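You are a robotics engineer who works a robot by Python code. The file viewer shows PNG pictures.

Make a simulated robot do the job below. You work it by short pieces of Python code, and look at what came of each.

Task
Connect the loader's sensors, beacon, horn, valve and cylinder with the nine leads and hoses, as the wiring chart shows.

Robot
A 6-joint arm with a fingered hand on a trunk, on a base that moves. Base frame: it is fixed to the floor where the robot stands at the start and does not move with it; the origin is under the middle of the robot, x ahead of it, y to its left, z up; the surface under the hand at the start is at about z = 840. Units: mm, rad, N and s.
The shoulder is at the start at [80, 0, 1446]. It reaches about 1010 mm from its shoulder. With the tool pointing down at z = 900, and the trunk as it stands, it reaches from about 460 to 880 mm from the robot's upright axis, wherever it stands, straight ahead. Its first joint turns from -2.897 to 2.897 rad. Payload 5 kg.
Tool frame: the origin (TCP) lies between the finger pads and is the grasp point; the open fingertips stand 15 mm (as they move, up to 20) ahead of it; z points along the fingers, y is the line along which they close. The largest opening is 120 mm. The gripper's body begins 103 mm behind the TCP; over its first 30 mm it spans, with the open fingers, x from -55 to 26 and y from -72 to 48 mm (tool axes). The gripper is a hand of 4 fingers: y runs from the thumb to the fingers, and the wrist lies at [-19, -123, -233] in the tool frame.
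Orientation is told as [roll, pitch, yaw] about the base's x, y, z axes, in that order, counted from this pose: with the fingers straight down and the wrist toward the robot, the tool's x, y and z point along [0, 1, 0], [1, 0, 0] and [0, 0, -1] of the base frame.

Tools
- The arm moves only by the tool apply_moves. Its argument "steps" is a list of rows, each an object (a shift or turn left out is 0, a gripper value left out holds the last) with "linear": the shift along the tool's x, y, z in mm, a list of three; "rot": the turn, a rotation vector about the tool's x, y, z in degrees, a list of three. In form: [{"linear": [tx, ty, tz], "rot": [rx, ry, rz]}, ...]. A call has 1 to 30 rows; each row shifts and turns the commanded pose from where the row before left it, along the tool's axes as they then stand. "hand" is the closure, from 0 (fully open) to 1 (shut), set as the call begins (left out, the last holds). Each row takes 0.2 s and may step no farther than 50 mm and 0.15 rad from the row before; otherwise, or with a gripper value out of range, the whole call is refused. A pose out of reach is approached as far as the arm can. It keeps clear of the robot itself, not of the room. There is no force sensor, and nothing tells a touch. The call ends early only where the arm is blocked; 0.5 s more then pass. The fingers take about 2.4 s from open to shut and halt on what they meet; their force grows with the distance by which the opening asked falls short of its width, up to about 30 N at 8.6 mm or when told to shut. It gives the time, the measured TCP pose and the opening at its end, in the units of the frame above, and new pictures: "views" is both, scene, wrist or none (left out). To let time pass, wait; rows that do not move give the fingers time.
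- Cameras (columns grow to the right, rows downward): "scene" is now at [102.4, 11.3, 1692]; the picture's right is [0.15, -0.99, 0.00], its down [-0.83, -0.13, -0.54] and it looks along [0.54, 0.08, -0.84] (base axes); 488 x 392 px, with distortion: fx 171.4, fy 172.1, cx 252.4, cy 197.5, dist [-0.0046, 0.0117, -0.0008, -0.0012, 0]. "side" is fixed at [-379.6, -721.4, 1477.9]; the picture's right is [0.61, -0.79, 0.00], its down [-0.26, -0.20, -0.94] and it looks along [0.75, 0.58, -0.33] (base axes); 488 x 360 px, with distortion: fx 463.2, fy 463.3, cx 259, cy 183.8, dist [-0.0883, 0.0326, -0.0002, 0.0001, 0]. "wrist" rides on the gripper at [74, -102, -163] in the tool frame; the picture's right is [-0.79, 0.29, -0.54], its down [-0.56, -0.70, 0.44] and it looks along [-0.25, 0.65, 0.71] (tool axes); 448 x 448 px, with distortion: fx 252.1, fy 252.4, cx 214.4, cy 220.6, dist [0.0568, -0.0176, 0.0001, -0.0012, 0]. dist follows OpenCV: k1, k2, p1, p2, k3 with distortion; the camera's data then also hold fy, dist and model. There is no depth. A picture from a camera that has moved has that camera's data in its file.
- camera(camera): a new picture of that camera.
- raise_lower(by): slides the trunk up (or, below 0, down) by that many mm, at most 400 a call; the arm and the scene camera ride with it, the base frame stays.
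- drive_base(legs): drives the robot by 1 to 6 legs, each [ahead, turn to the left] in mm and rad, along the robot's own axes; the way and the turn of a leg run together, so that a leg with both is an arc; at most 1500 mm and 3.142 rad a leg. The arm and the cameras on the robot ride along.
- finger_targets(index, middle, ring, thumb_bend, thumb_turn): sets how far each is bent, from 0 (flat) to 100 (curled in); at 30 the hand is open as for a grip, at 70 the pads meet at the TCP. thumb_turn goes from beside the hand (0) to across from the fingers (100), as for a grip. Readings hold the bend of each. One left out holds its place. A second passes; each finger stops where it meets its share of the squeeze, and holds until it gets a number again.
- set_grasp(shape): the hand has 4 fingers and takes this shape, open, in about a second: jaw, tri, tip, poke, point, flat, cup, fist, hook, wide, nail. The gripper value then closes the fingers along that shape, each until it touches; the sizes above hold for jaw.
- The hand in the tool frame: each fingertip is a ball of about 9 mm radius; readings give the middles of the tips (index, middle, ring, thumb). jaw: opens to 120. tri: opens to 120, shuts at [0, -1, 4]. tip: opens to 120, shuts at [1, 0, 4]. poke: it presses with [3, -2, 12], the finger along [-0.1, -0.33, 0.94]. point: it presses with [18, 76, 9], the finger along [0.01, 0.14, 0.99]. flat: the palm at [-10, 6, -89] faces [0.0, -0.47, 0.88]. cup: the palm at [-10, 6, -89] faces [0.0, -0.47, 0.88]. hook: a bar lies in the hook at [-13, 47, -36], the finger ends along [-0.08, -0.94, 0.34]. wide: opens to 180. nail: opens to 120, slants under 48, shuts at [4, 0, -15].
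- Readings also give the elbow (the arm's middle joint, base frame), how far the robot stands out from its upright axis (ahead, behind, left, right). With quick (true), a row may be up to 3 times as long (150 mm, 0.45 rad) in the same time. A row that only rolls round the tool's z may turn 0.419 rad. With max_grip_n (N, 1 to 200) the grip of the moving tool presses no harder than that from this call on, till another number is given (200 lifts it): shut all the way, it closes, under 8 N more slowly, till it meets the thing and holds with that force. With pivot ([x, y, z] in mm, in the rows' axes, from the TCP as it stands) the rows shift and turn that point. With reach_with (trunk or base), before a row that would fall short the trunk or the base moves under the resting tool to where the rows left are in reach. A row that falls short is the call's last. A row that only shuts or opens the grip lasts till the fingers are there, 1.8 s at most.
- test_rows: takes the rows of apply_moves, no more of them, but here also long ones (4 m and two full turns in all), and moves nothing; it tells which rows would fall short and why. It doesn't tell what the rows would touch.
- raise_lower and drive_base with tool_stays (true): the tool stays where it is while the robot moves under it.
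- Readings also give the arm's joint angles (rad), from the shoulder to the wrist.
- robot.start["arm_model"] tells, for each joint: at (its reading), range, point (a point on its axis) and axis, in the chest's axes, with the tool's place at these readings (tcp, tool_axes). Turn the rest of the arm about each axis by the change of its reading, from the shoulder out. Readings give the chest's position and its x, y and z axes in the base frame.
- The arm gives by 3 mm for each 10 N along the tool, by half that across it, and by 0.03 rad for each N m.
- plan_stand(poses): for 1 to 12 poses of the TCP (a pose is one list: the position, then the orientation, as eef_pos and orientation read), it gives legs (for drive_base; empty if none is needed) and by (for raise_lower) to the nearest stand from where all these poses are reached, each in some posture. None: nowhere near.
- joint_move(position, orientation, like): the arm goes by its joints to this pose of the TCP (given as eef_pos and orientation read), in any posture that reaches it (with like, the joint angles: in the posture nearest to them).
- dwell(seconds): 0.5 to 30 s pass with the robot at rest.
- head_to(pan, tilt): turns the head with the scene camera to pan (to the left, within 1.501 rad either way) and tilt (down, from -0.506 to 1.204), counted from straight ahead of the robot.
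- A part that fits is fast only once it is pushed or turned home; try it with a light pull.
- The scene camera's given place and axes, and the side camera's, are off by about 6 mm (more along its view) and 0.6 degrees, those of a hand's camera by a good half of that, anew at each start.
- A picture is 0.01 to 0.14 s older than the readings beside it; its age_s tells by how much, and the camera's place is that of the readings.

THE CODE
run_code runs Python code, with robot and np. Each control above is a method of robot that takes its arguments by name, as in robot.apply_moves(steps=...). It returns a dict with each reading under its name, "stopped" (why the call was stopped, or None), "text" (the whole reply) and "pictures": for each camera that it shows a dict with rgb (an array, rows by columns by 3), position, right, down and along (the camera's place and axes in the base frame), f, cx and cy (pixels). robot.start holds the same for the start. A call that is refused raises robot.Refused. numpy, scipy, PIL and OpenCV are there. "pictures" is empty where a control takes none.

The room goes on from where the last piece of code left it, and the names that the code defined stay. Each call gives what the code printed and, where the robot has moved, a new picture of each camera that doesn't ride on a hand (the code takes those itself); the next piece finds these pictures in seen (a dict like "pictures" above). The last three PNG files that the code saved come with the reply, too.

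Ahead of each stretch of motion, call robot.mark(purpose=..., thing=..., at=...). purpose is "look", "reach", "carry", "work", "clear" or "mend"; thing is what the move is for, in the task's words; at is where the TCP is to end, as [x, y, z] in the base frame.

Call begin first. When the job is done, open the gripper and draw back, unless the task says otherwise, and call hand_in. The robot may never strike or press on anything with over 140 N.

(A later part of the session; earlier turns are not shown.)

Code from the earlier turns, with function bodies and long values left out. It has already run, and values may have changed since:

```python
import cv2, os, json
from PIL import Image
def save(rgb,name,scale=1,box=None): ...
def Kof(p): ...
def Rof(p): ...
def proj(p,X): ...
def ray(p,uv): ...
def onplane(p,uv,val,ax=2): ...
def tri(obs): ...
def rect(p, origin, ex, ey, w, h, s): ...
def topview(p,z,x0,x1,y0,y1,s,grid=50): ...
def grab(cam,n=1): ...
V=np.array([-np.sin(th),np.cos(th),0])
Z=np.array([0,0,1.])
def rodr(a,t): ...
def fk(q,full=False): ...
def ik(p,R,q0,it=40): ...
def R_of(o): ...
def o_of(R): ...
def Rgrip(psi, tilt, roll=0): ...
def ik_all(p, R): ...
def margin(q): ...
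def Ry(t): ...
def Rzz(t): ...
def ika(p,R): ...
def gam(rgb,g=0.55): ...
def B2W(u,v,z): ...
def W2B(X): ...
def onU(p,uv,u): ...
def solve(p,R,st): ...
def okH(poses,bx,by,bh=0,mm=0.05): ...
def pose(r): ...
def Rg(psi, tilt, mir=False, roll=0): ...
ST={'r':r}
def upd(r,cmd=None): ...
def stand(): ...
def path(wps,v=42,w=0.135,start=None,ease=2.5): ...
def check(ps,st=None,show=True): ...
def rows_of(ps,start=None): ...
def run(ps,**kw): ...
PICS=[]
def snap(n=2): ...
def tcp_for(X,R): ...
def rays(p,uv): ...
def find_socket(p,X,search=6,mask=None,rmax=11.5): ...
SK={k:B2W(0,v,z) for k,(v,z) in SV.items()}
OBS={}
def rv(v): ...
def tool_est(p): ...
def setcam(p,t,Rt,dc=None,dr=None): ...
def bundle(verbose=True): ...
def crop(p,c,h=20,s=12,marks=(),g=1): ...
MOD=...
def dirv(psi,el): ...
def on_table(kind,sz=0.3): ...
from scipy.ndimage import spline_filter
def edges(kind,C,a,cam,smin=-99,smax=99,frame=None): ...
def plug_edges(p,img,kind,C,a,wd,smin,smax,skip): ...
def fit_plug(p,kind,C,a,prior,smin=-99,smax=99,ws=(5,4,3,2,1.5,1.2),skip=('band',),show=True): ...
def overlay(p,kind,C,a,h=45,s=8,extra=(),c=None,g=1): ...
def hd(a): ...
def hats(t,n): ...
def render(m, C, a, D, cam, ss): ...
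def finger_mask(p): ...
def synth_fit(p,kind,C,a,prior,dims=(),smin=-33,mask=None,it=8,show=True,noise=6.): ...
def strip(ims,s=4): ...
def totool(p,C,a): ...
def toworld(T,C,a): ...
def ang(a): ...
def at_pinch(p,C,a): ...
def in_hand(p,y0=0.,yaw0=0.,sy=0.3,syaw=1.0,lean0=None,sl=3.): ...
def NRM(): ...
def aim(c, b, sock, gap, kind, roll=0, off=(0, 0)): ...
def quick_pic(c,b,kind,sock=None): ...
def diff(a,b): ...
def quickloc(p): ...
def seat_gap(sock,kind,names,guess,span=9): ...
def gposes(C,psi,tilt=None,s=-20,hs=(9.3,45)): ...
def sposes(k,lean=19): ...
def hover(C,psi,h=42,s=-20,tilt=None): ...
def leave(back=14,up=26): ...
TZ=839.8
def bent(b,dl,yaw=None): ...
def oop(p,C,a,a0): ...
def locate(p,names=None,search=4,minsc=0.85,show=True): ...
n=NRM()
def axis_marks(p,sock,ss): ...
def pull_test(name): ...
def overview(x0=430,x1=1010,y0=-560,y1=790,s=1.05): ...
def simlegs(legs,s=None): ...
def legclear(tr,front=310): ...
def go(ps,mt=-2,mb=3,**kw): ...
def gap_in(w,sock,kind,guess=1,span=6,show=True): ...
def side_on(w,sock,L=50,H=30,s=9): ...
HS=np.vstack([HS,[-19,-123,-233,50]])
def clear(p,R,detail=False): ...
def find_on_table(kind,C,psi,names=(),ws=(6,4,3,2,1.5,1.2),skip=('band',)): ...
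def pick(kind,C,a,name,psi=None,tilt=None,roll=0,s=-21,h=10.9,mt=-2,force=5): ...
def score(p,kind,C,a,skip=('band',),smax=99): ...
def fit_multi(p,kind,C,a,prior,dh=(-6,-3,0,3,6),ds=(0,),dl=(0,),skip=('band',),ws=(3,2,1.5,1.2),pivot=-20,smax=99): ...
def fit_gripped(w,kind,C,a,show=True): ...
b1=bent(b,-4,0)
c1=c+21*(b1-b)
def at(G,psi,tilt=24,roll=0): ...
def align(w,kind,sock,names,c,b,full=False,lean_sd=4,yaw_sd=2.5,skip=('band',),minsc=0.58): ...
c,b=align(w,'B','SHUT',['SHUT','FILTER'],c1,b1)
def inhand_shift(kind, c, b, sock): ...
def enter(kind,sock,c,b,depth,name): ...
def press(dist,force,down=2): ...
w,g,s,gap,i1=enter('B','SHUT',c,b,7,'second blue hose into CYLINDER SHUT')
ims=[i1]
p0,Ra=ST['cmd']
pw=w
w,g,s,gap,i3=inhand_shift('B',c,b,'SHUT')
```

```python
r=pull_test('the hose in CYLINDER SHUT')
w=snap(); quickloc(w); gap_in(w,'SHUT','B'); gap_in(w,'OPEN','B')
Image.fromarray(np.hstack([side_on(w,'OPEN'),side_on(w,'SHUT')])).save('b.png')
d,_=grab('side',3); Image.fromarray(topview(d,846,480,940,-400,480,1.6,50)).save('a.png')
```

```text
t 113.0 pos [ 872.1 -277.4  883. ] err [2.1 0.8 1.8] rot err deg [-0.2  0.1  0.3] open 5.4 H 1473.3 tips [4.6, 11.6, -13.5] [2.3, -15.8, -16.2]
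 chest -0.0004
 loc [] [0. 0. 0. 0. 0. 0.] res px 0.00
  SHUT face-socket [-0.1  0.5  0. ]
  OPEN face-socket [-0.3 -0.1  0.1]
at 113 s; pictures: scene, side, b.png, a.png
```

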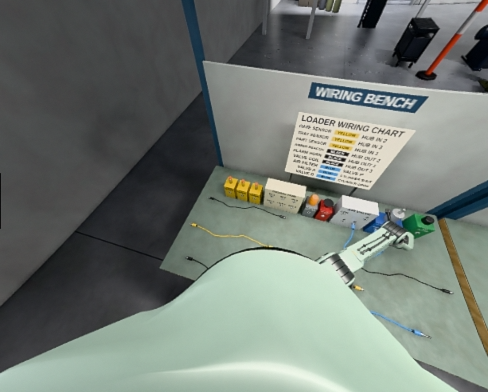

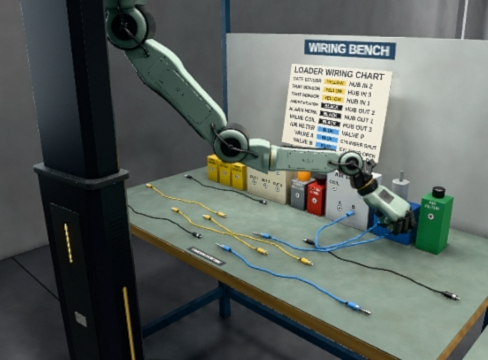

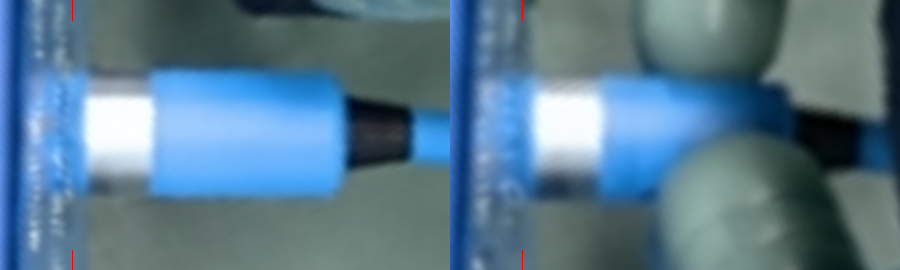

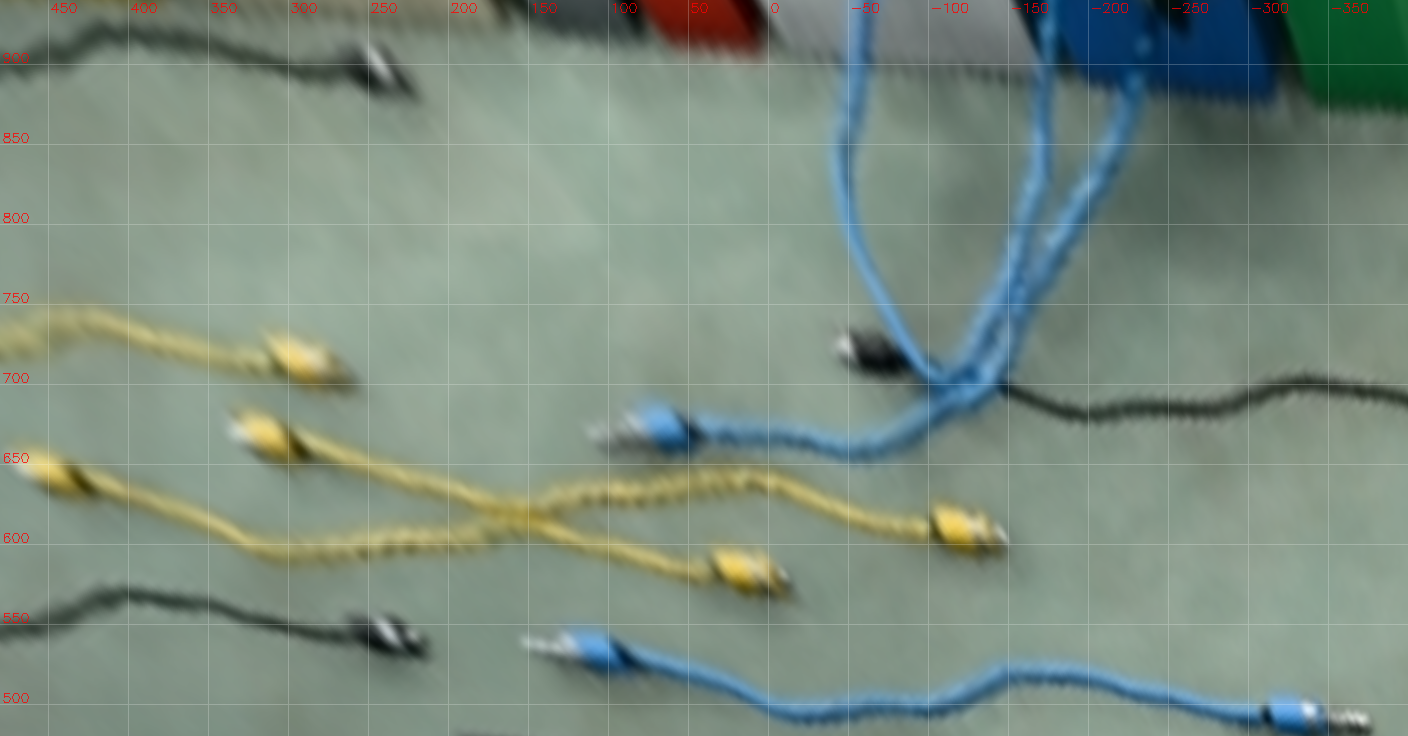

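```python
ST['cmd']=pose(ST['r'])
hv=hover((676,78),90,38)
ps=[ST['cmd']]*2+path([leave(12,30),at([790,-215,965.],10,22),at([700,-40,935.],60),hv],v=45)
robot.mark(purpose='clear',thing='hose in CYLINDER SHUT, on to its other plug',at=hv[0].tolist())
print(check(gposes((676,78),90,hs=(11,30))))
r=go(ps,hand=0.79,max_grip_n=5)
def find_on_table(kind,C,psi,names=(),skip=('band',),wide=True,minsc=0.85):
    w=snap()
    if names: locate(w,list(names),search=4,minsc=minsc,show=False)
    quickloc(w); w['mask']=finger_mask(w); ST['cmd']=w['T']
    z=TZ+MOD[kind]['r']-0.2; pr=lambda C,a:np.r_[(C[2]-z)/0.1,a[2]/0.003]
    C=np.r_[C[:2],z]; a=dirv(np.radians(psi),0)
    if wide:
        img=[spline_filter(w['rgb'][...,k].astype(float),3) for k in range(3)]; best=[]
        for dh in (-12,-6,0,6,12):
            a1=dirv(np.radians(psi+dh),0); e1=np.cross(Z,a1)
            for s in np.arange(-10,10.1,2):
                for l in np.arange(-10,10.1,2):
                    C1=C-12*a+(12+s)*a1+l*e1; E,nn,wt_,tag,e=plug_edges(w,img,kind,C1,a1,1.3,-99,99,skip); best.append((wt_.sum(),dh,tuple(C1)))
        _,dh,C=max(best); C=np.array(C); a=dirv(np.radians(psi+dh),0)
    C,a=fit_multi(w,kind,C,a,pr,dh=(-3,0,3),skip=skip,pivot=-12); print(' plug',C,hd(a))
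    Image.fromarray(np.hstack([overlay(w,kind,C,a,40,7),cv2.resize(w['rgb'],(560,560))])).save('a.png')
    return w,C,a
w,C,a=find_on_table('B',(676,78),90,['OUT1','OUT2','OUT3','IN1','IN2','IN3','BEACON','HORN'])
```

```text
rows 2 margin 0.28 table 1.3 boxes 187.7 elbow x 97 z 1068 q3 1.56
[[   0.3    1.3  187.7   97.1 1068.3    1.6]
 [   0.3   20.3  187.7   96.8 1068.2    1.6]]
rows 18 margin 0.20 table 37.6 boxes 13.2 elbow x 92 z 1067 q3 0.91
t 117.9 pos [654.5  63.1 870.4] err [-2.5  1.2 -1.1] rot err deg [ 0.1  0.3 -0.3] open 26.7 H 1474.0 tips [3.1, 23.1, -14.3] [3.0, -22.9, -15.7]
 loc ['OUT1', 'OUT2', 'OUT3', 'IN3', 'BEACON', 'HORN'] [ 0.   0.7  0.6  0.3 -0.5  0.4] res px 0.06
  bias b0 0.20(10) b1 0.00(9) body+1 -0.50(12) body-1 0.30(12) pin+1 0.10(10) pin-1 -0.20(19) rear 0.10(10) tip -1.00(4) rms 0.58
 plug [671.5  83.9 846.3] [102.  -0.]
at 118 s; pictures: scene, side, a.png
```

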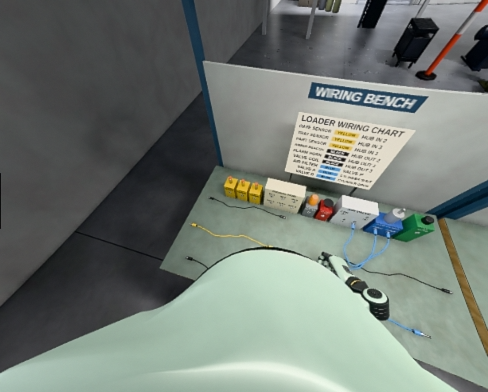

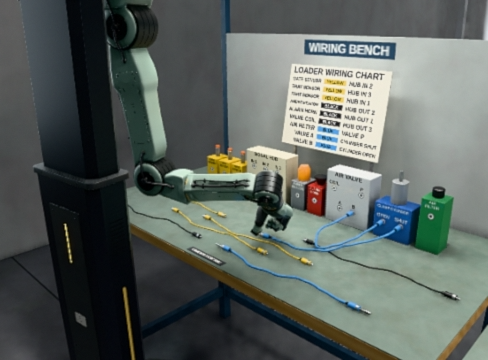

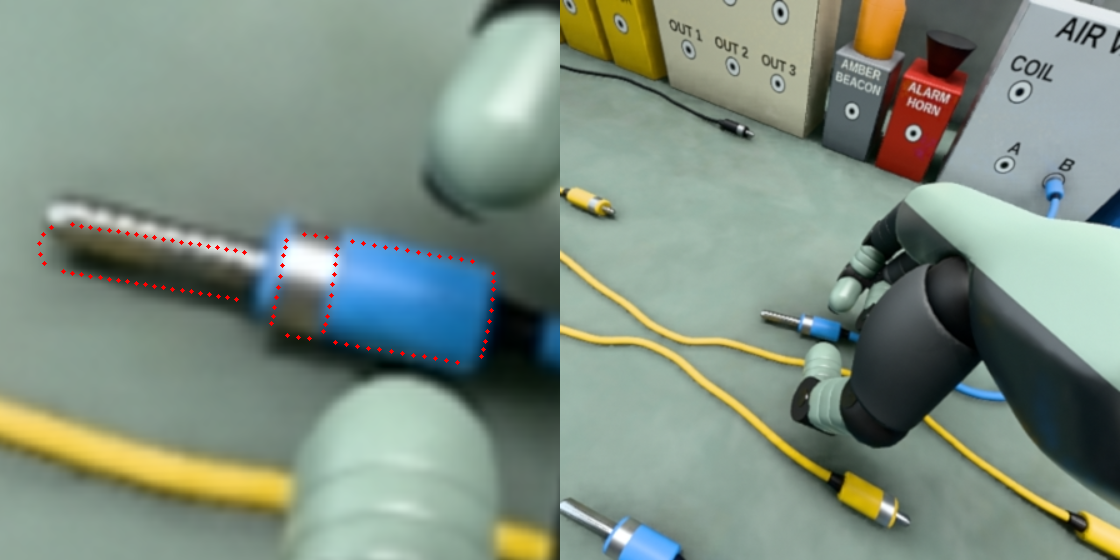

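```python
z=TZ+6.5
C,a=fit_plug(w,'B',C+[2,0,0],dirv(np.radians(96),0),lambda C,a:np.r_[(C[2]-z)/0.1,a[2]/0.003],skip=('band','pin','tip'),ws=(2.5,2,1.5,1.2)); print(C,hd(a))
w,c,b=pick('B',C,a,'second blue hose, left plug',h=10.6)
```

```text
bias b0 0.10(10) b1 0.10(10) body+1 0.10(12) body-1 0.00(12) rear 0.15(10) rms 0.19
[673.7  84.  846.3] [96.3 -0. ]
rows 6 margin 0.21 table 0.9 boxes 183.1 elbow x 93 z 1068 q3 1.52
t 119.4 pos [677.7  66.9 834.7] err [ 1.1  0.7 -0.1] rot err deg [-0.2 -0.1 -0.1] open 26.7 H 1474.1 tips [3.1, 23.1, -14.3] [2.9, -22.8, -18.2]
t 121.1 pos [677.5  67.  834.7] err [ 0.9  0.8 -0.1] rot err deg [-0.2 -0.1 -0.3] open 5.6 H 1474.0 tips [6.2, 9.9, -13.1] [2.7, -17.6, -15.4]
 loc [] [0. 0. 0. 0. 0. 0.] res px 0.00
  bias b0 0.10(10) b1 0.00(10) body+1 -0.35(2) body-1 0.05(12) pin-1 0.00(20) rear 0.20(6) tip -0.10(5) rms 0.25
 gripped [670.9  84.7 846.5] [99.2 -0.5] tool [22.4 -4.5 -3.1] [24.3 -3.1] (array([-1.1,  0.5,  2.6]), np.float64(-20.929241282500296))
at 121 s; pictures: scene, side, a.png
```

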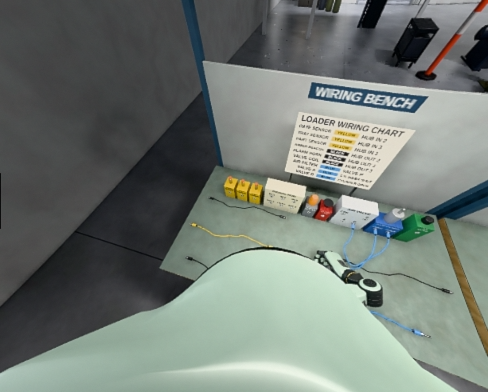

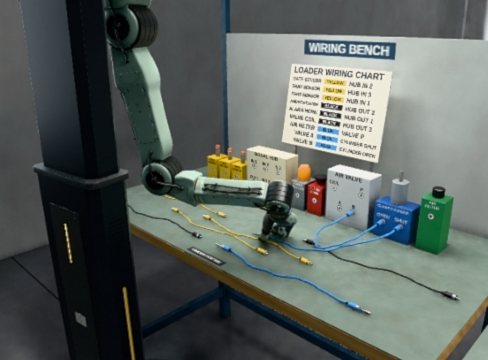

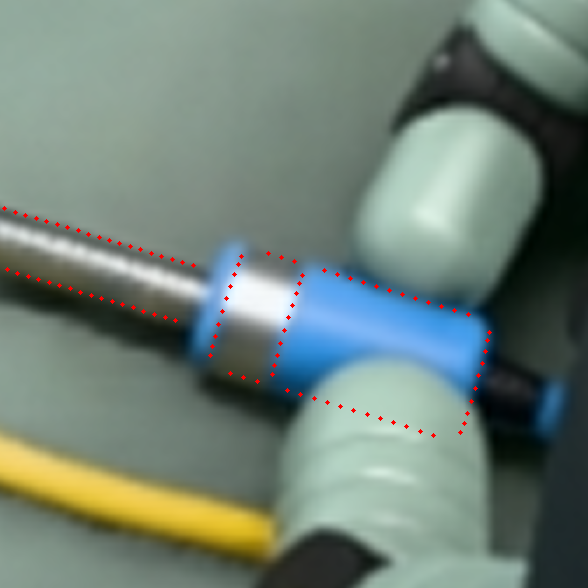

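```python
SEATED=['B','OPEN','SHUT']
def nclear(p,R,skip=None):
    c=p+HS[:,:3]@R.T; n=NRM(); out=(1e3,None)
    for k in SEATED:
        if k==skip: continue
        s=np.clip((SK[k]-c)@n,0,34); d=np.linalg.norm(c-(SK[k]-s[:,None]*n),axis=1)-HS[:,3]-6.5
        if d.min()<out[0]: out=(round(float(d.min()),1),k,int(d.argmin()))
    return out
def carry(kind,sock,c,b,via,name,roll=0,dl=-4,gap=22,force=9,v=36,lift=(6,14,24),yaw=None):
    p0,Ra=ST['cmd']; b1=bent(b,dl,yaw); c1=c+21*(b1-b); tg=aim(c1,b1,sock,gap,kind,roll); ST['roll']=roll
    up=[(p0+k*Z,Ra) for k in lift]; ps=up+path(list(via)+[tg],v=v,start=up[-1],ease=1.5)
    fin=aim(c1,b1,sock,-MOD[kind]['Lp'],kind,roll); print(' neighbours on the way',min((nclear(*x) for x in ps),key=lambda t:t[0]),'seated',nclear(*fin),clear(*fin),round(float(solve(*fin,stand())[1]),2))
    robot.mark(purpose='carry',thing=name,at=tg[0].tolist())
    go(ps,hand=1.0,max_grip_n=force); w=snap(); save(w['rgb'],'w.png',1.3); return w,c1,b1
def enter(kind,sock,c,b,depth,name,first=8):
    ro=ST['roll']; ps=path([aim(c,b,sock,first,kind,ro),aim(c,b,sock,-depth,kind,ro)],v=8)
    robot.mark(purpose='work',thing=name,at=aim(c,b,sock,-MOD[kind]['Lp'],kind,ro)[0].tolist())
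    go(ps); return inhand_shift(kind,c,b,sock)
w,c1,b1=carry('B','A',c,b,[at([735,25,900.],52,23,-2)],'second blue hose to VALVE A',roll=-6)
c,b=align(w,'B','A',['A','COIL','P'],c1,b1)
```

```text
neighbours on the way (34.8, 'B', 1) seated (8.6, 'B', 1) (np.float64(47.008757348652466), np.float64(12.667967234159335)) 0.88
rows 18 margin 0.22 table 6.8 boxes 64.7 elbow x 70 z 1065 q3 1.54
t 125.3 pos [841.8 -56.6 882.2] err [ 0.1  0.1 -0.5] rot err deg [ 0.2 -0.2  0.5] open 5.2 H 1474.0 tips [6.2, 9.9, -13.1] [2.9, -17.1, -16.3]
38 {'A': (0.83, [-0.5, 0.0]), 'COIL': (0.82, [-0.4, 0.0]), 'P': (0.78, [-0.4, 0.1])}
 loc ['A', 'COIL', 'P'] [-0.3  0.1  0.3 -0.5  0.6 -0.5] res px 0.10
  bias b0 0.00(10) b1 0.10(10) body+1 0.10(1) body-1 0.05(12) pin+1 0.00(20) pin-1 0.00(20) rear -0.15(6) rms 0.20
 plug [-0.2  0.2] tool [22.3 -6.  -3.7] [19.8 -7.9] (array([-1.4,  0.4,  4.1]), np.float64(-20.603281052246423)) tip-socket [-22.9   5.   -1.7]
at 125 s; pictures: scene, side, w.png, a.png
```

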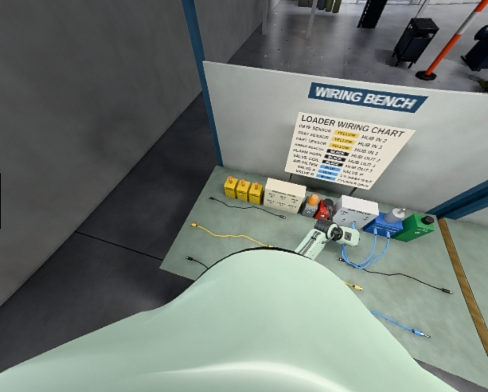

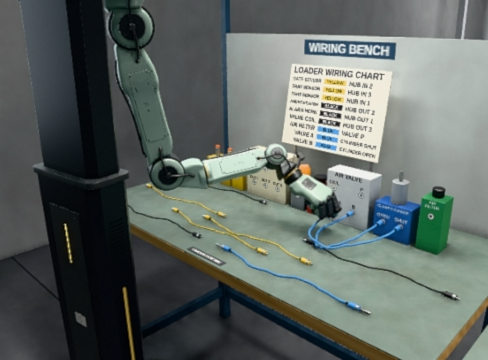

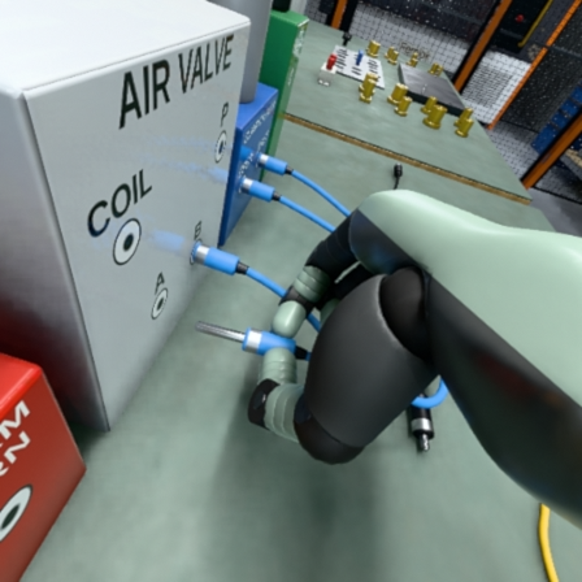

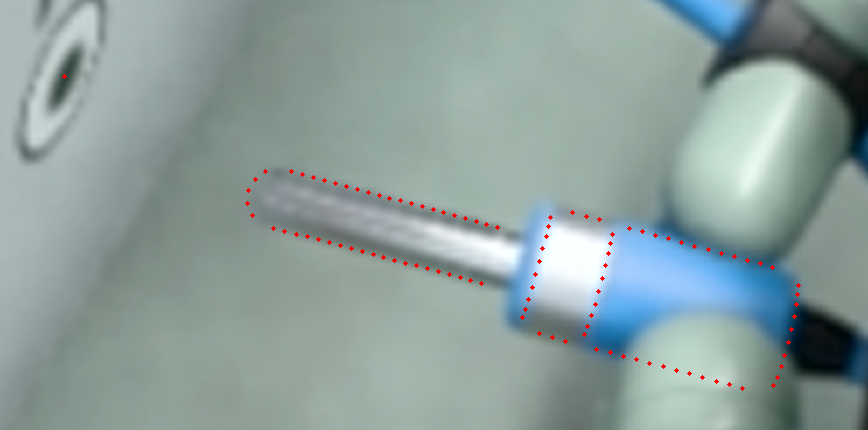

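```python
fin=aim(c,b,'A',-32,'B',ST['roll']); print(clear(*fin,True),nclear(*fin))
w,g,s,gap,i1=enter('B','A',c,b,7,'second blue hose into VALVE A'); ims=[i1]
if g<2 and s>8:
    press(gap+12,26); w,g,s,gap,i2=inhand_shift('B',c,b,'A'); ims.append(i2)
Image.fromarray(np.hstack(ims)).save('a.png')
```

```text
[(5, 8.6, [-20.0, -300.0, 67.0]), (4, 9.3, [-19.0, -325.0, 57.0]), (6, 12.7, [-26.0, -280.0, 90.0])] (10.0, 'B', 1)
rows 6 margin 0.81 table 46.7 boxes 33.6 elbow x 139 z 1072 q3 1.53
t 126.8 pos [871.8 -59.2 884.7] err [ 1.5 -0.   1. ] rot err deg [-0.1  0.  -0.4] open 4.6 H 1474.0 tips [6.2, 9.9, -13.1] [2.9, -17.1, -16.3]
 loc [] [0. 0. 0. 0. 0. 0.] res px 0.00
 slid 0.8 (support 14) face-socket [-22.8  -0.1   0.7] chest -0.0001
rows 12 margin 0.81 table 46.1 boxes -1.2 elbow x 170 z 1079 q3 1.41
[[ 0.8  0.8  0.8  0.8  0.8  0.8  0.8  0.8  0.8  0.8  0.8  0.8]
 [47.7 47.  46.4 46.1 46.1 46.1 46.1 46.1 46.1 46.1 46.1 46.1]
 [31.6 28.4 25.2 22.  18.8 15.6 12.4  9.2  6.   2.8 -0.7 -1.2]]
Traceback (most recent call last):
  File "code70", line 5, in <module>
    press(gap+12,26); w,g,s,gap,i2=inhand_shift('B',c,b,'A'); ims.append(i2)
    ~~~~~^^^^^^^^^^^
  File "code64", line 16, in press
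    return go([(p0+k*n-min(down,k/5)*Z,Ra) for k in ks],hand=1.0,max_grip_n=force,mb=0)
  File "code55", line 6, in go
    print(o[:,:3].round(2).T); raise Exception('path not run')
                               ^^^^^^^^^^^^^^^^^^^^^^^^^^^^^^^
Exception: path not run
at 127 s; pictures: scene, side
```

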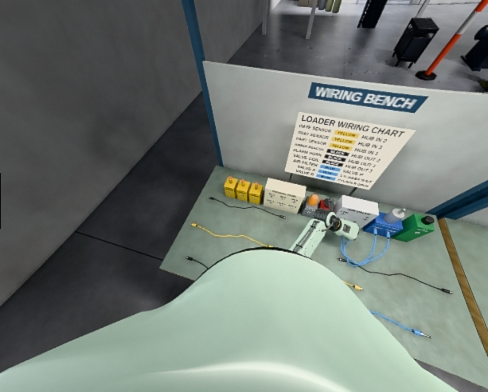

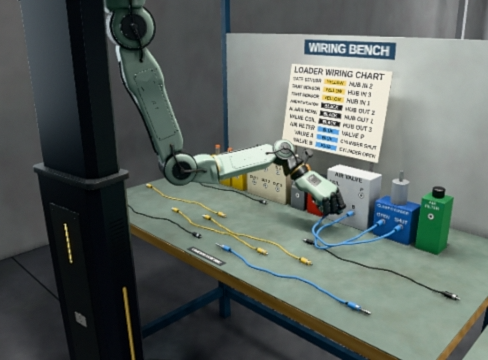

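```python
def press(dist,force,down=2):
    p0,Ra=ST['cmd']; n=NRM(); ks=list(np.arange(2,dist-1,3.2))+[dist-0.5,dist]
    return go([(p0+k*n-min(down,k/5)*Z,Ra) for k in ks],hand=1.0,max_grip_n=force,mb=-5)
press(gap+12.5,26); w,g,s,gap,i2=inhand_shift('B',c,b,'A')
Image.fromarray(np.hstack([i2,cv2.resize(w['rgb'],(504,504))])).save('a.png')
```

```text
rows 13 margin 0.81 table 46.1 boxes -1.7 elbow x 170 z 1079 q3 1.41
t 129.6 pos [898.8 -62.3 883.9] err [-6.7  0.3  2.2] rot err deg [-0.1  0.2 -0.6] open 4.0 H 1474.1 tips [6.2, 9.2, -13.9] [-1.4, -15.8, -16.6]
 loc [] [0. 0. 0. 0. 0. 0.] res px 0.00
 slid 4.5 (support 5) face-socket [ 0.6 -0.4 -0.5] chest 0.0025
at 130 s; pictures: scene, side, a.png
```

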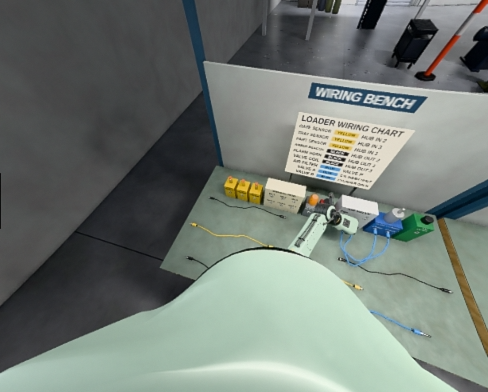

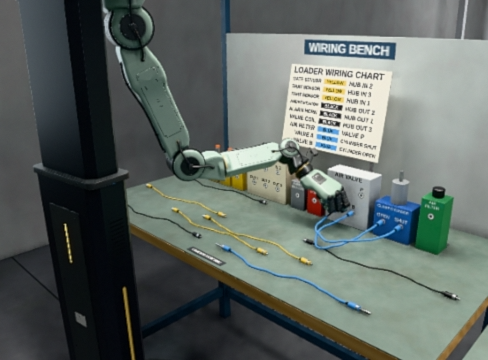

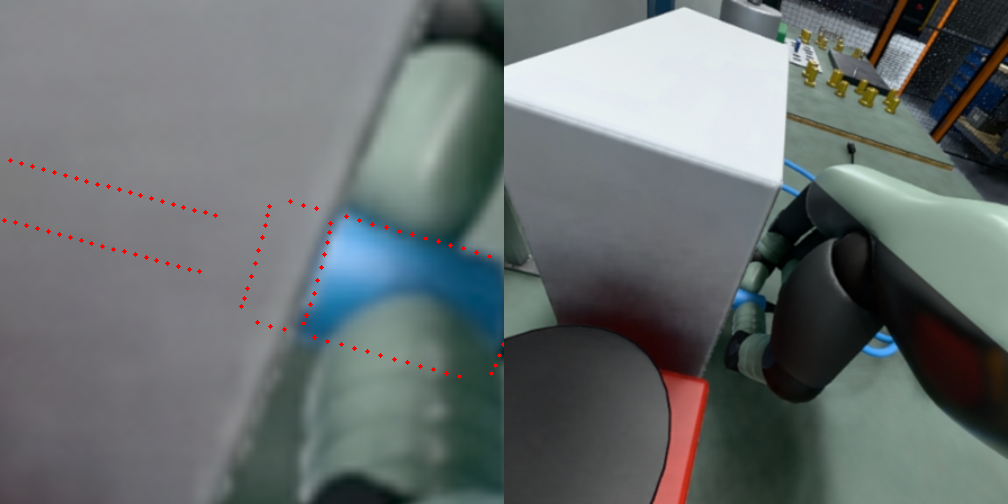

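```python
r=pull_test('the hose in VALVE A'); SEATED.append('A')
ST['cmd']=pose(ST['r'])
hv=hover((494,-343),-95,38); print(check(gposes((494,-343),-95,hs=(11,30))+[hv]))
mid=at([800,-95,975.],-22,22)
ps=[ST['cmd']]*2+path([leave(10,30),mid],v=40); print(min((nclear(*x,'A') for x in ps),key=lambda t:t[0]))
robot.mark(purpose='clear',thing='hose in VALVE A',at=mid[0].tolist())
r=go(ps,hand=0.8,max_grip_n=5)
w=snap(); locate(w,['COIL','P','FILTER'],minsc=0.6); quickloc(w)
for k in ('A','B','OPEN','SHUT'): gap_in(w,k,'B')
Image.fromarray(np.hstack([side_on(w,'A'),side_on(w,'B')])).save('b.png'); save(w['rgb'],'w.png',1.6)
```

```text
t 131.1 pos [895.9 -60.9 884.5] err [2.5 0.5 2.8] rot err deg [-0.2 -0.1 -0.3] open 4.0 H 1474.1 tips [6.2, 9.2, -13.9] [1.5, -17.1, -16.4]
 chest 0.0001
rows 3 margin 0.55 table 1.3 boxes 214.5 elbow x 162 z 1157 q3 0.70
[[   0.6    1.3  229.1  165.3 1164.2    0.7]
 [   0.6   20.3  231.1  162.4 1156.6    0.8]
 [   0.5   37.6  214.5  171.8 1162.     0.8]]
(11.2, 'B', 1)
rows 8 margin 0.58 table 48.8 boxes 7.8 elbow x 153 z 1077 q3 1.45
t 134.1 pos [801.  -99.9 958.6] err [-0.9 -3.  -0.7] rot err deg [0.2 0.2 0. ] open 25.0 H 1474.0 tips [3.9, 21.1, -15.2] [2.8, -21.7, -16.0]
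41 {'COIL': (0.8, [0.0, 0.1]), 'P': (0.85, [-0.0, -0.0])}
 loc ['COIL', 'P'] [ 0.  -0.  -0.1  0.1  0.  -0.2] res px 0.01
  A face-socket [-0.8  0.1  0.1]
  B face-socket [-0.7  0.2  0.1]
  OPEN face-socket [-0.8 -0.2  0. ]
  SHUT face-socket [-0.6 -0.2  0. ]
at 134 s; pictures: scene, side, b.png, w.png
```

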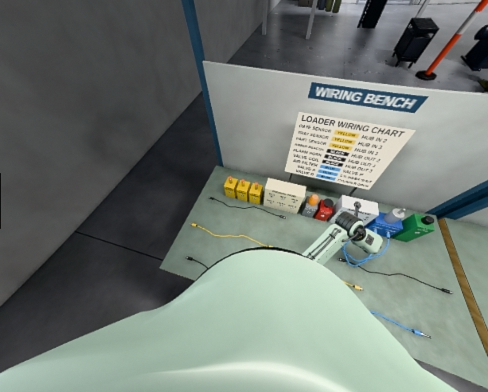

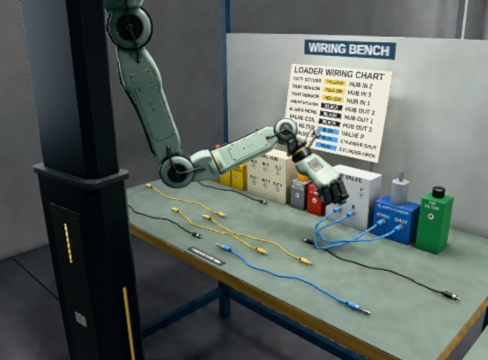

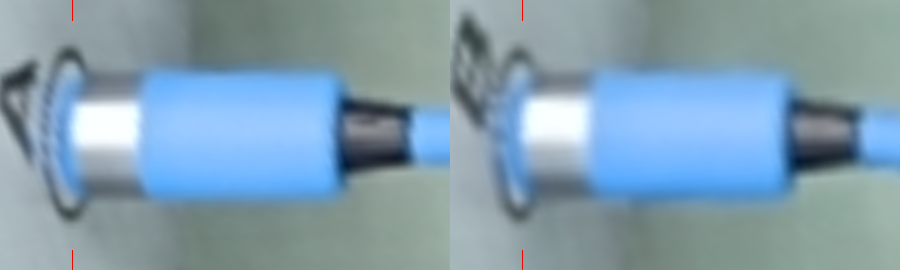

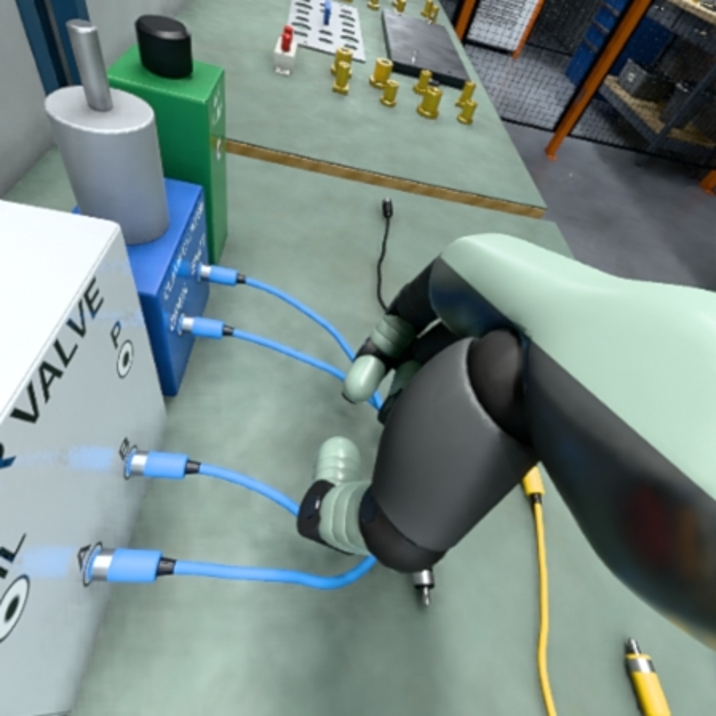

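```python
ST['cmd']=w['T']
ps=path([at([640,-250,935.],-62),hv],v=46)
robot.mark(purpose='reach',thing='third blue hose, right plug',at=[496,-322,850])
r=go(ps)
w,C,a=find_on_table('B',(494,-343),-95,skip=('band','pin','tip'))
```

```text
rows 12 margin 0.53 table 37.6 boxes 101.4 elbow x 154 z 1078 q3 0.83
t 136.9 pos [ 513.7 -327.6  872.2] err [-0.6  1.   0.7] rot err deg [-0.2 -0.  -0. ] open 24.9 H 1474.0 tips [3.9, 21.1, -15.2] [2.8, -21.7, -16.0]
 loc [] [0. 0. 0. 0. 0. 0.] res px 0.00
  bias b0 0.20(10) b1 -0.05(10) body+1 0.20(3) body-1 0.00(12) rear 0.30(9) rms 0.21
 plug [ 492.8 -343.6  846.3] [-95.2  -0. ]
at 137 s; pictures: scene, side, a.png
```

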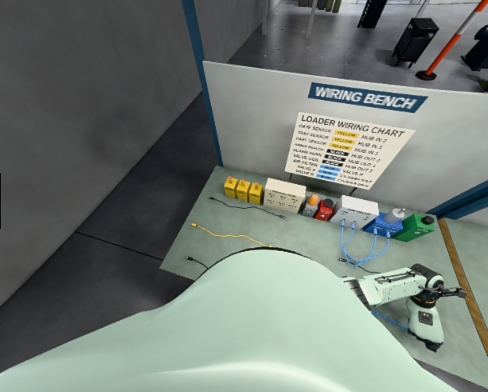

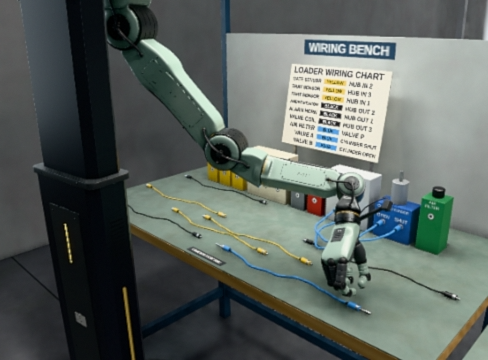

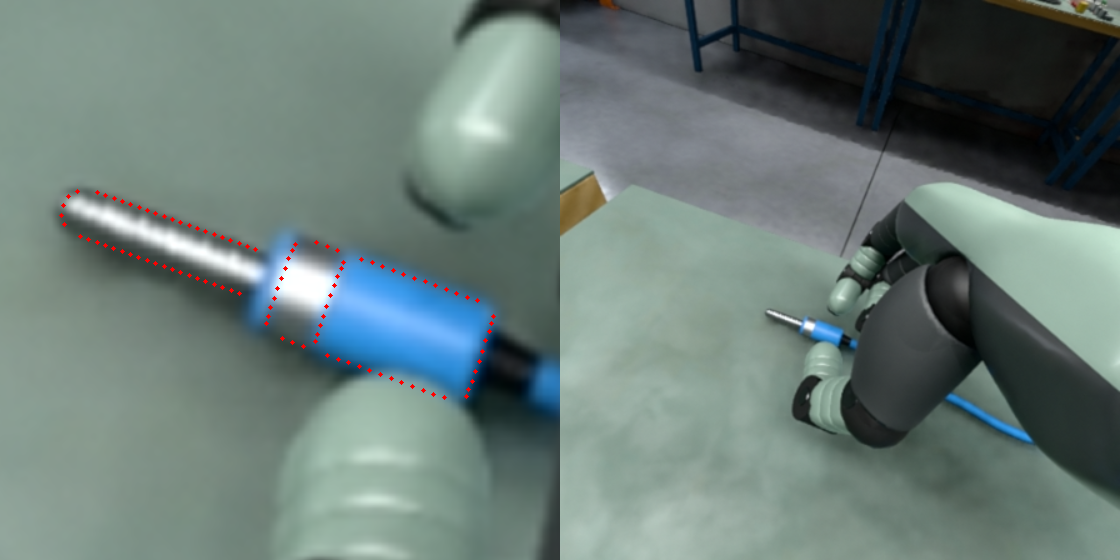

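```python
w,c,b=pick('B',C,a,'third blue hose, right plug',h=10.4)
w,c1,b1=carry('B','FILTER',c,b,[at([560,-385,945.],-72,23),at([700,-395,975.],-32,21)],'third blue hose to AIR FILTER',dl=-6,v=40)
c,b=align(w,'B','FILTER',['FILTER'],c1,b1)
```

```text
rows 5 margin 0.55 table 0.7 boxes 220.5 elbow x 163 z 1156 q3 0.70
t 138.3 pos [ 495.6 -326.4  834.3] err [ 2.2 -0.8 -0.3] rot err deg [ 0.  -0.1  0.2] open 25.0 H 1474.1 tips [3.9, 21.1, -15.2] [3.3, -21.4, -17.1]
t 139.0 pos [ 495.9 -326.5  833.9] err [ 2.5 -0.9 -0.7] rot err deg [ 0.2 -0.1  0.2] open 14.3 H 1474.0 tips [5.0, 14.0, -13.6] [2.6, -18.0, -17.4]
 loc [] [0. 0. 0. 0. 0. 0.] res px 0.00
  bias b0 0.10(10) b1 -0.05(10) body+1 0.00(2) body-1 0.00(12) pin+1 0.50(1) pin-1 0.00(20) rear 0.25(8) tip 0.50(4) rms 0.22
 gripped [ 495.5 -344.   847.7] [-94.7  -0.1] tool [21.3 -1.6 -5.3] [23.9 -0.4] (array([-0.9,  0.6,  2. ]), np.float64(-20.152889533413877))
 neighbours on the way (80.6, 'SHUT', 5) seated (71.1, 'SHUT', 5) (np.float64(107.84617516929814), np.float64(11.131642028330727)) 0.51
rows 16 margin 0.58 table 6.3 boxes 63.1 elbow x 163 z 1157 q3 0.72
t 142.9 pos [ 813.7 -361.5  939.5] err [-0.  -0.1 -2. ] rot err deg [-0.2 -0.2 -0.1] open 5.8 H 1474.0 tips [4.8, 11.5, -13.7] [3.1, -15.7, -15.6]
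44 {'FILTER': (0.91, [0.3, -1.2])}
 loc ['FILTER'] [-0.1  0.7 -0.5 -0.   0.1  0.2] res px 0.02
  bias b0 -0.20(10) b1 -0.10(10) body+1 0.20(2) body-1 -0.05(12) pin+1 0.10(20) pin-1 0.30(13) rear -0.20(5) tip 0.50(5) rms 0.39
 plug [-3.5  6.6] tool [22.7 -2.9 -5.4] [11.4 -2.4] (array([-1.1,  0. ,  5.2]), np.float64(-20.269917366143908)) tip-socket [-22.    3.2  -0.8]
at 143 s; pictures: scene, side, w.png, a.png
```

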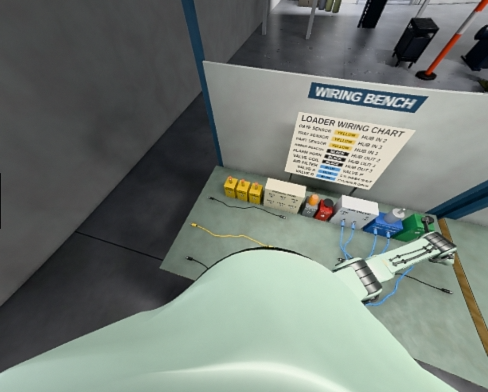

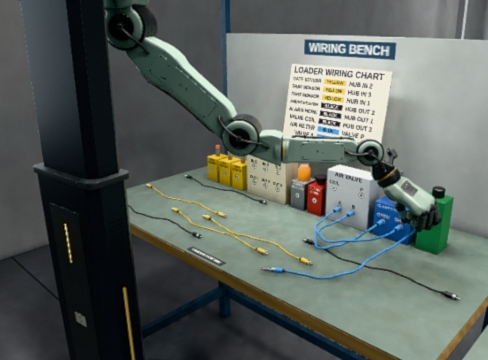

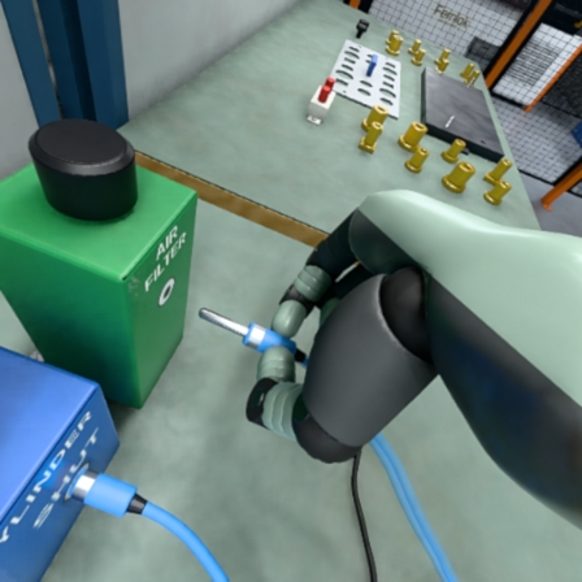

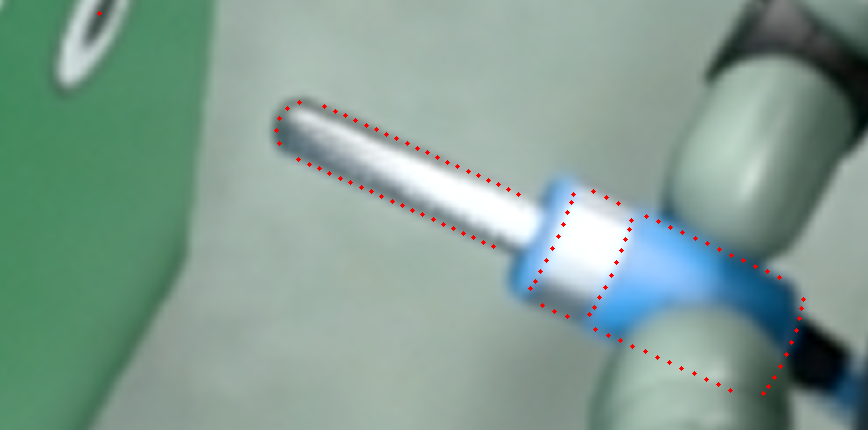

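```python
fin=aim(c,b,'FILTER',-32,'B',ST['roll']); print(clear(*fin,True),solve(*fin,stand())[1])
w,g,s,gap,i1=enter('B','FILTER',c,b,7,'third blue hose into AIR FILTER',first=10); ims=[i1]
if g<2 and s>8:
    press(gap+12.5,26); w,g,s,gap,i2=inhand_shift('B',c,b,'FILTER'); ims.append(i2)
Image.fromarray(np.hstack(ims)).save('a.png')
```

```text
[(4, 9.6, [-19.0, -634.0, 121.0]), (5, 10.0, [-21.0, -610.0, 134.0]), (0, 10.5, [-19.0, -669.0, 121.0])] -1
rows 6 margin 0.57 table 107.3 boxes 34.6 elbow x 223 z 1197 q3 0.61
t 144.9 pos [ 839.6 -365.4  946.7] err [-0.4 -0.9  1.2] rot err deg [-0.  -0.  -0.2] open 5.2 H 1474.0 tips [4.8, 11.5, -13.7] [2.9, -16.1, -16.6]
 loc [] [0. 0. 0. 0. 0. 0.] res px 0.00
 slid 5.8 (support 8) face-socket [-29.7  -0.6   0.6] chest 0.0004
at 145 s; pictures: scene, side, a.png
```

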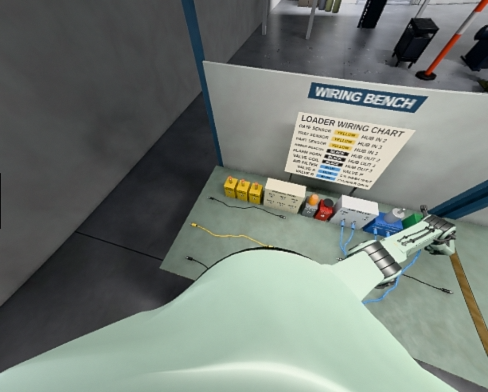

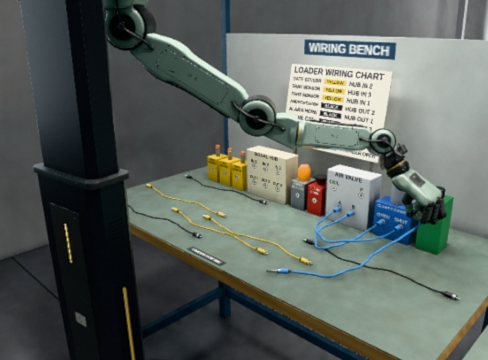

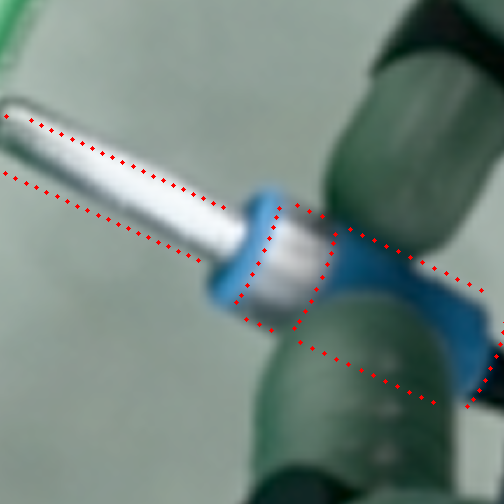

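```python
C0,a0=toworld(w['T'],c-5.8*b,b)
C,a=fit_multi(w,'B',C0,a0,in_hand(w,0.4,-2,sy=0.4,syaw=4,lean0=5,sl=8),dh=(-9,-6,-3,0,3,6,9),pivot=-14); c2,b2=totool(w,C,a)
print(hd(a),c2,ang(b2),at_pinch(w,C,a),'tip',W2B(C+30*a)-W2B(SK['FILTER']),'cam',W2B(w['position'])-W2B(SK['FILTER']))
d,_=grab('side',3)
i1=overlay(w,'B',C,a,50,7,[tuple(proj(w,SK['FILTER'])[0])],c=(190,255))
i2=crop(d,proj(d,SK['FILTER'])[0]+[-6,0],25,14,[tuple(proj(d,SK['FILTER'])[0])],0.8)
Image.fromarray(np.hstack([i1,i2])).save('a.png')
print([(i,np.round(proj(PICS[i],SK['FILTER'])[0]-uv,2).tolist()) for (i,k),uv in OBS.items() if k=='FILTER'])
```

```text
bias b0 -0.40(5) b1 0.00(10) body-1 -0.05(4) pin+1 0.10(20) pin-1 0.30(5) rear 1.10(1) tip 0.30(5) rms 0.35
[-5.   8.2] [18.  -2.9 -7. ] [ 3.2 -3. ] (array([-0.4,  0.2,  7.4]), np.float64(-14.563008074040594)) tip [ 0.8 -0.3  5.5] cam [ -2.   99.1 167.1]
[(1, [-0.12, -0.04]), (23, [-0.01, -0.01]), (28, [0.09, -0.09]), (31, [-0.07, -0.08]), (44, [-0.0, 0.02])]
at 145 s; pictures: a.png
```

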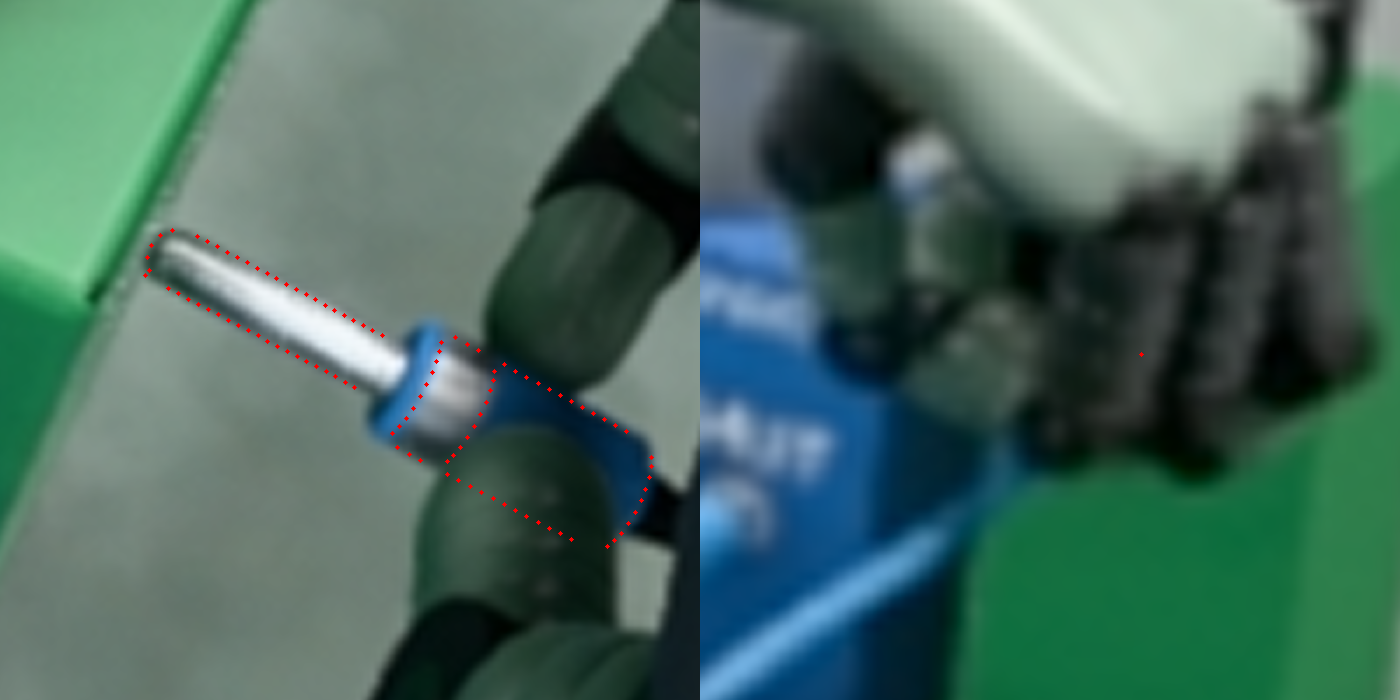

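```python
T=w['T']; dd=SK['FILTER']-(C+30*a); dd=dd-(dd@n)*n; print(dd)
p0,Ra=ST['cmd']
ps=[(p0-3*n,Ra),(p0-4*n+0.6*dd,Ra),(p0-4*n+dd,Ra),(p0-2*n+dd,Ra),(p0+1*n+dd,Ra),(p0+4*n+dd,Ra),(p0+6*n+dd,Ra)]
print(check([(p0+k*n+dd,Ra) for k in (10,14,18,22)]))
robot.mark(purpose='mend',thing='third blue hose into AIR FILTER',at=ps[-1][0].tolist())
go(ps)
w,g,s,gap,i1=inhand_shift('B',c2,b2,'FILTER')
Image.fromarray(overlay(w,'B',*toworld(w['T'],c2,b2),50,7,[tuple(proj(w,SK['FILTER'])[0])],c=(190,255))).save('a.png')
```

```text
[ 0.   0.3 -5.5]
rows 4 margin -1.00 table 106.5 boxes 12.6 elbow x 0 z 0 q3 0.00
[[   0.4  106.5   24.6  266.8 1260.1    0.5]
 [   0.4  106.5   20.6  271.  1269.1    0.4]
 [  -1.   106.5   16.6    0.     0.     0. ]
 [  -1.   106.5   12.6    0.     0.     0. ]]
rows 7 margin 0.48 table 106.5 boxes 28.6 elbow x 254 z 1237 q3 0.52
t 146.9 pos [ 844.9 -366.4  939.8] err [-1.1 -1.6 -0.2] rot err deg [-0.  -0.  -0.2] open 5.6 H 1474.0 tips [4.1, 10.8, -13.8] [2.9, -16.1, -16.6]
 loc [] [0. 0. 0. 0. 0. 0.] res px 0.00
 slid -0.8 (support 8) face-socket [-22.7  -0.8  -4.8] chest 0.0
at 147 s; pictures: scene, side, a.png
```

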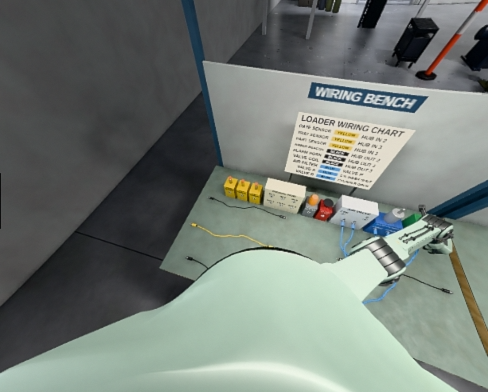

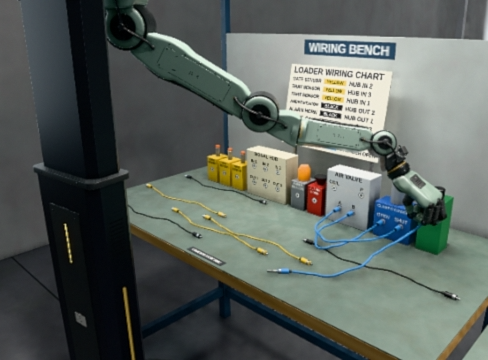

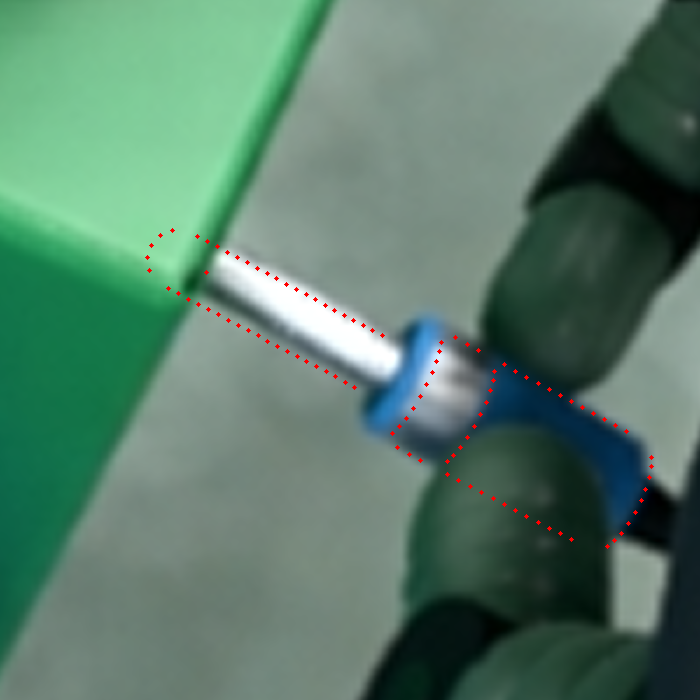

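```python
ST['cmd']=w['T']; p0,Ra=ST['cmd']; mid_=(w['tips'][0]+w['tips'][3])/2
R1=Rg(hd(Ra[:,0])[0],21); G1=SK['FILTER']-(7.5+15)*n+6*Z+V*((p0+Ra@mid_-SK['FILTER'])@V)*0.5
print(W2B(p0+Ra@mid_)-W2B(SK['FILTER']),hd(Ra[:,0]))
ps=path([(G1-R1@mid_,R1)],v=4,w=0.035)
robot.mark(purpose='work',thing='third blue hose into AIR FILTER',at=ps[-1][0].tolist())
go(ps,hand=1.0,max_grip_n=13)
w=snap(); quickloc(w); C,a=gap_in(w,'FILTER','B',11,8); print(at_pinch(w,C,a),ST['r']['chest axes'][0])
Image.fromarray(overlay(w,'B',C,a,40,8)).save('a.png')
```

```text
[-39.2  -0.3   0.3] [-8.  11.5]
rows 8 margin 0.50 table 106.9 boxes 13.3 elbow x 249 z 1230 q3 0.53
t 148.9 pos [ 863.2 -367.9  944.6] err [-0.5 -0.2 -1.3] rot err deg [ 0.4  0.2 -0.1] open 4.6 H 1473.9 tips [5.9, 9.7, -14.0] [2.4, -14.2, -16.9]
 loc [] [0. 0. 0. 0. 0. 0.] res px 0.00
  FILTER face-socket [-10.6   0.2   0. ]
(array([-1.9, -1. ,  4.7]), np.float64(-11.897220764898918)) [0.9992, 0.0405, 0.0008]
at 149 s; pictures: scene, side, a.png
```

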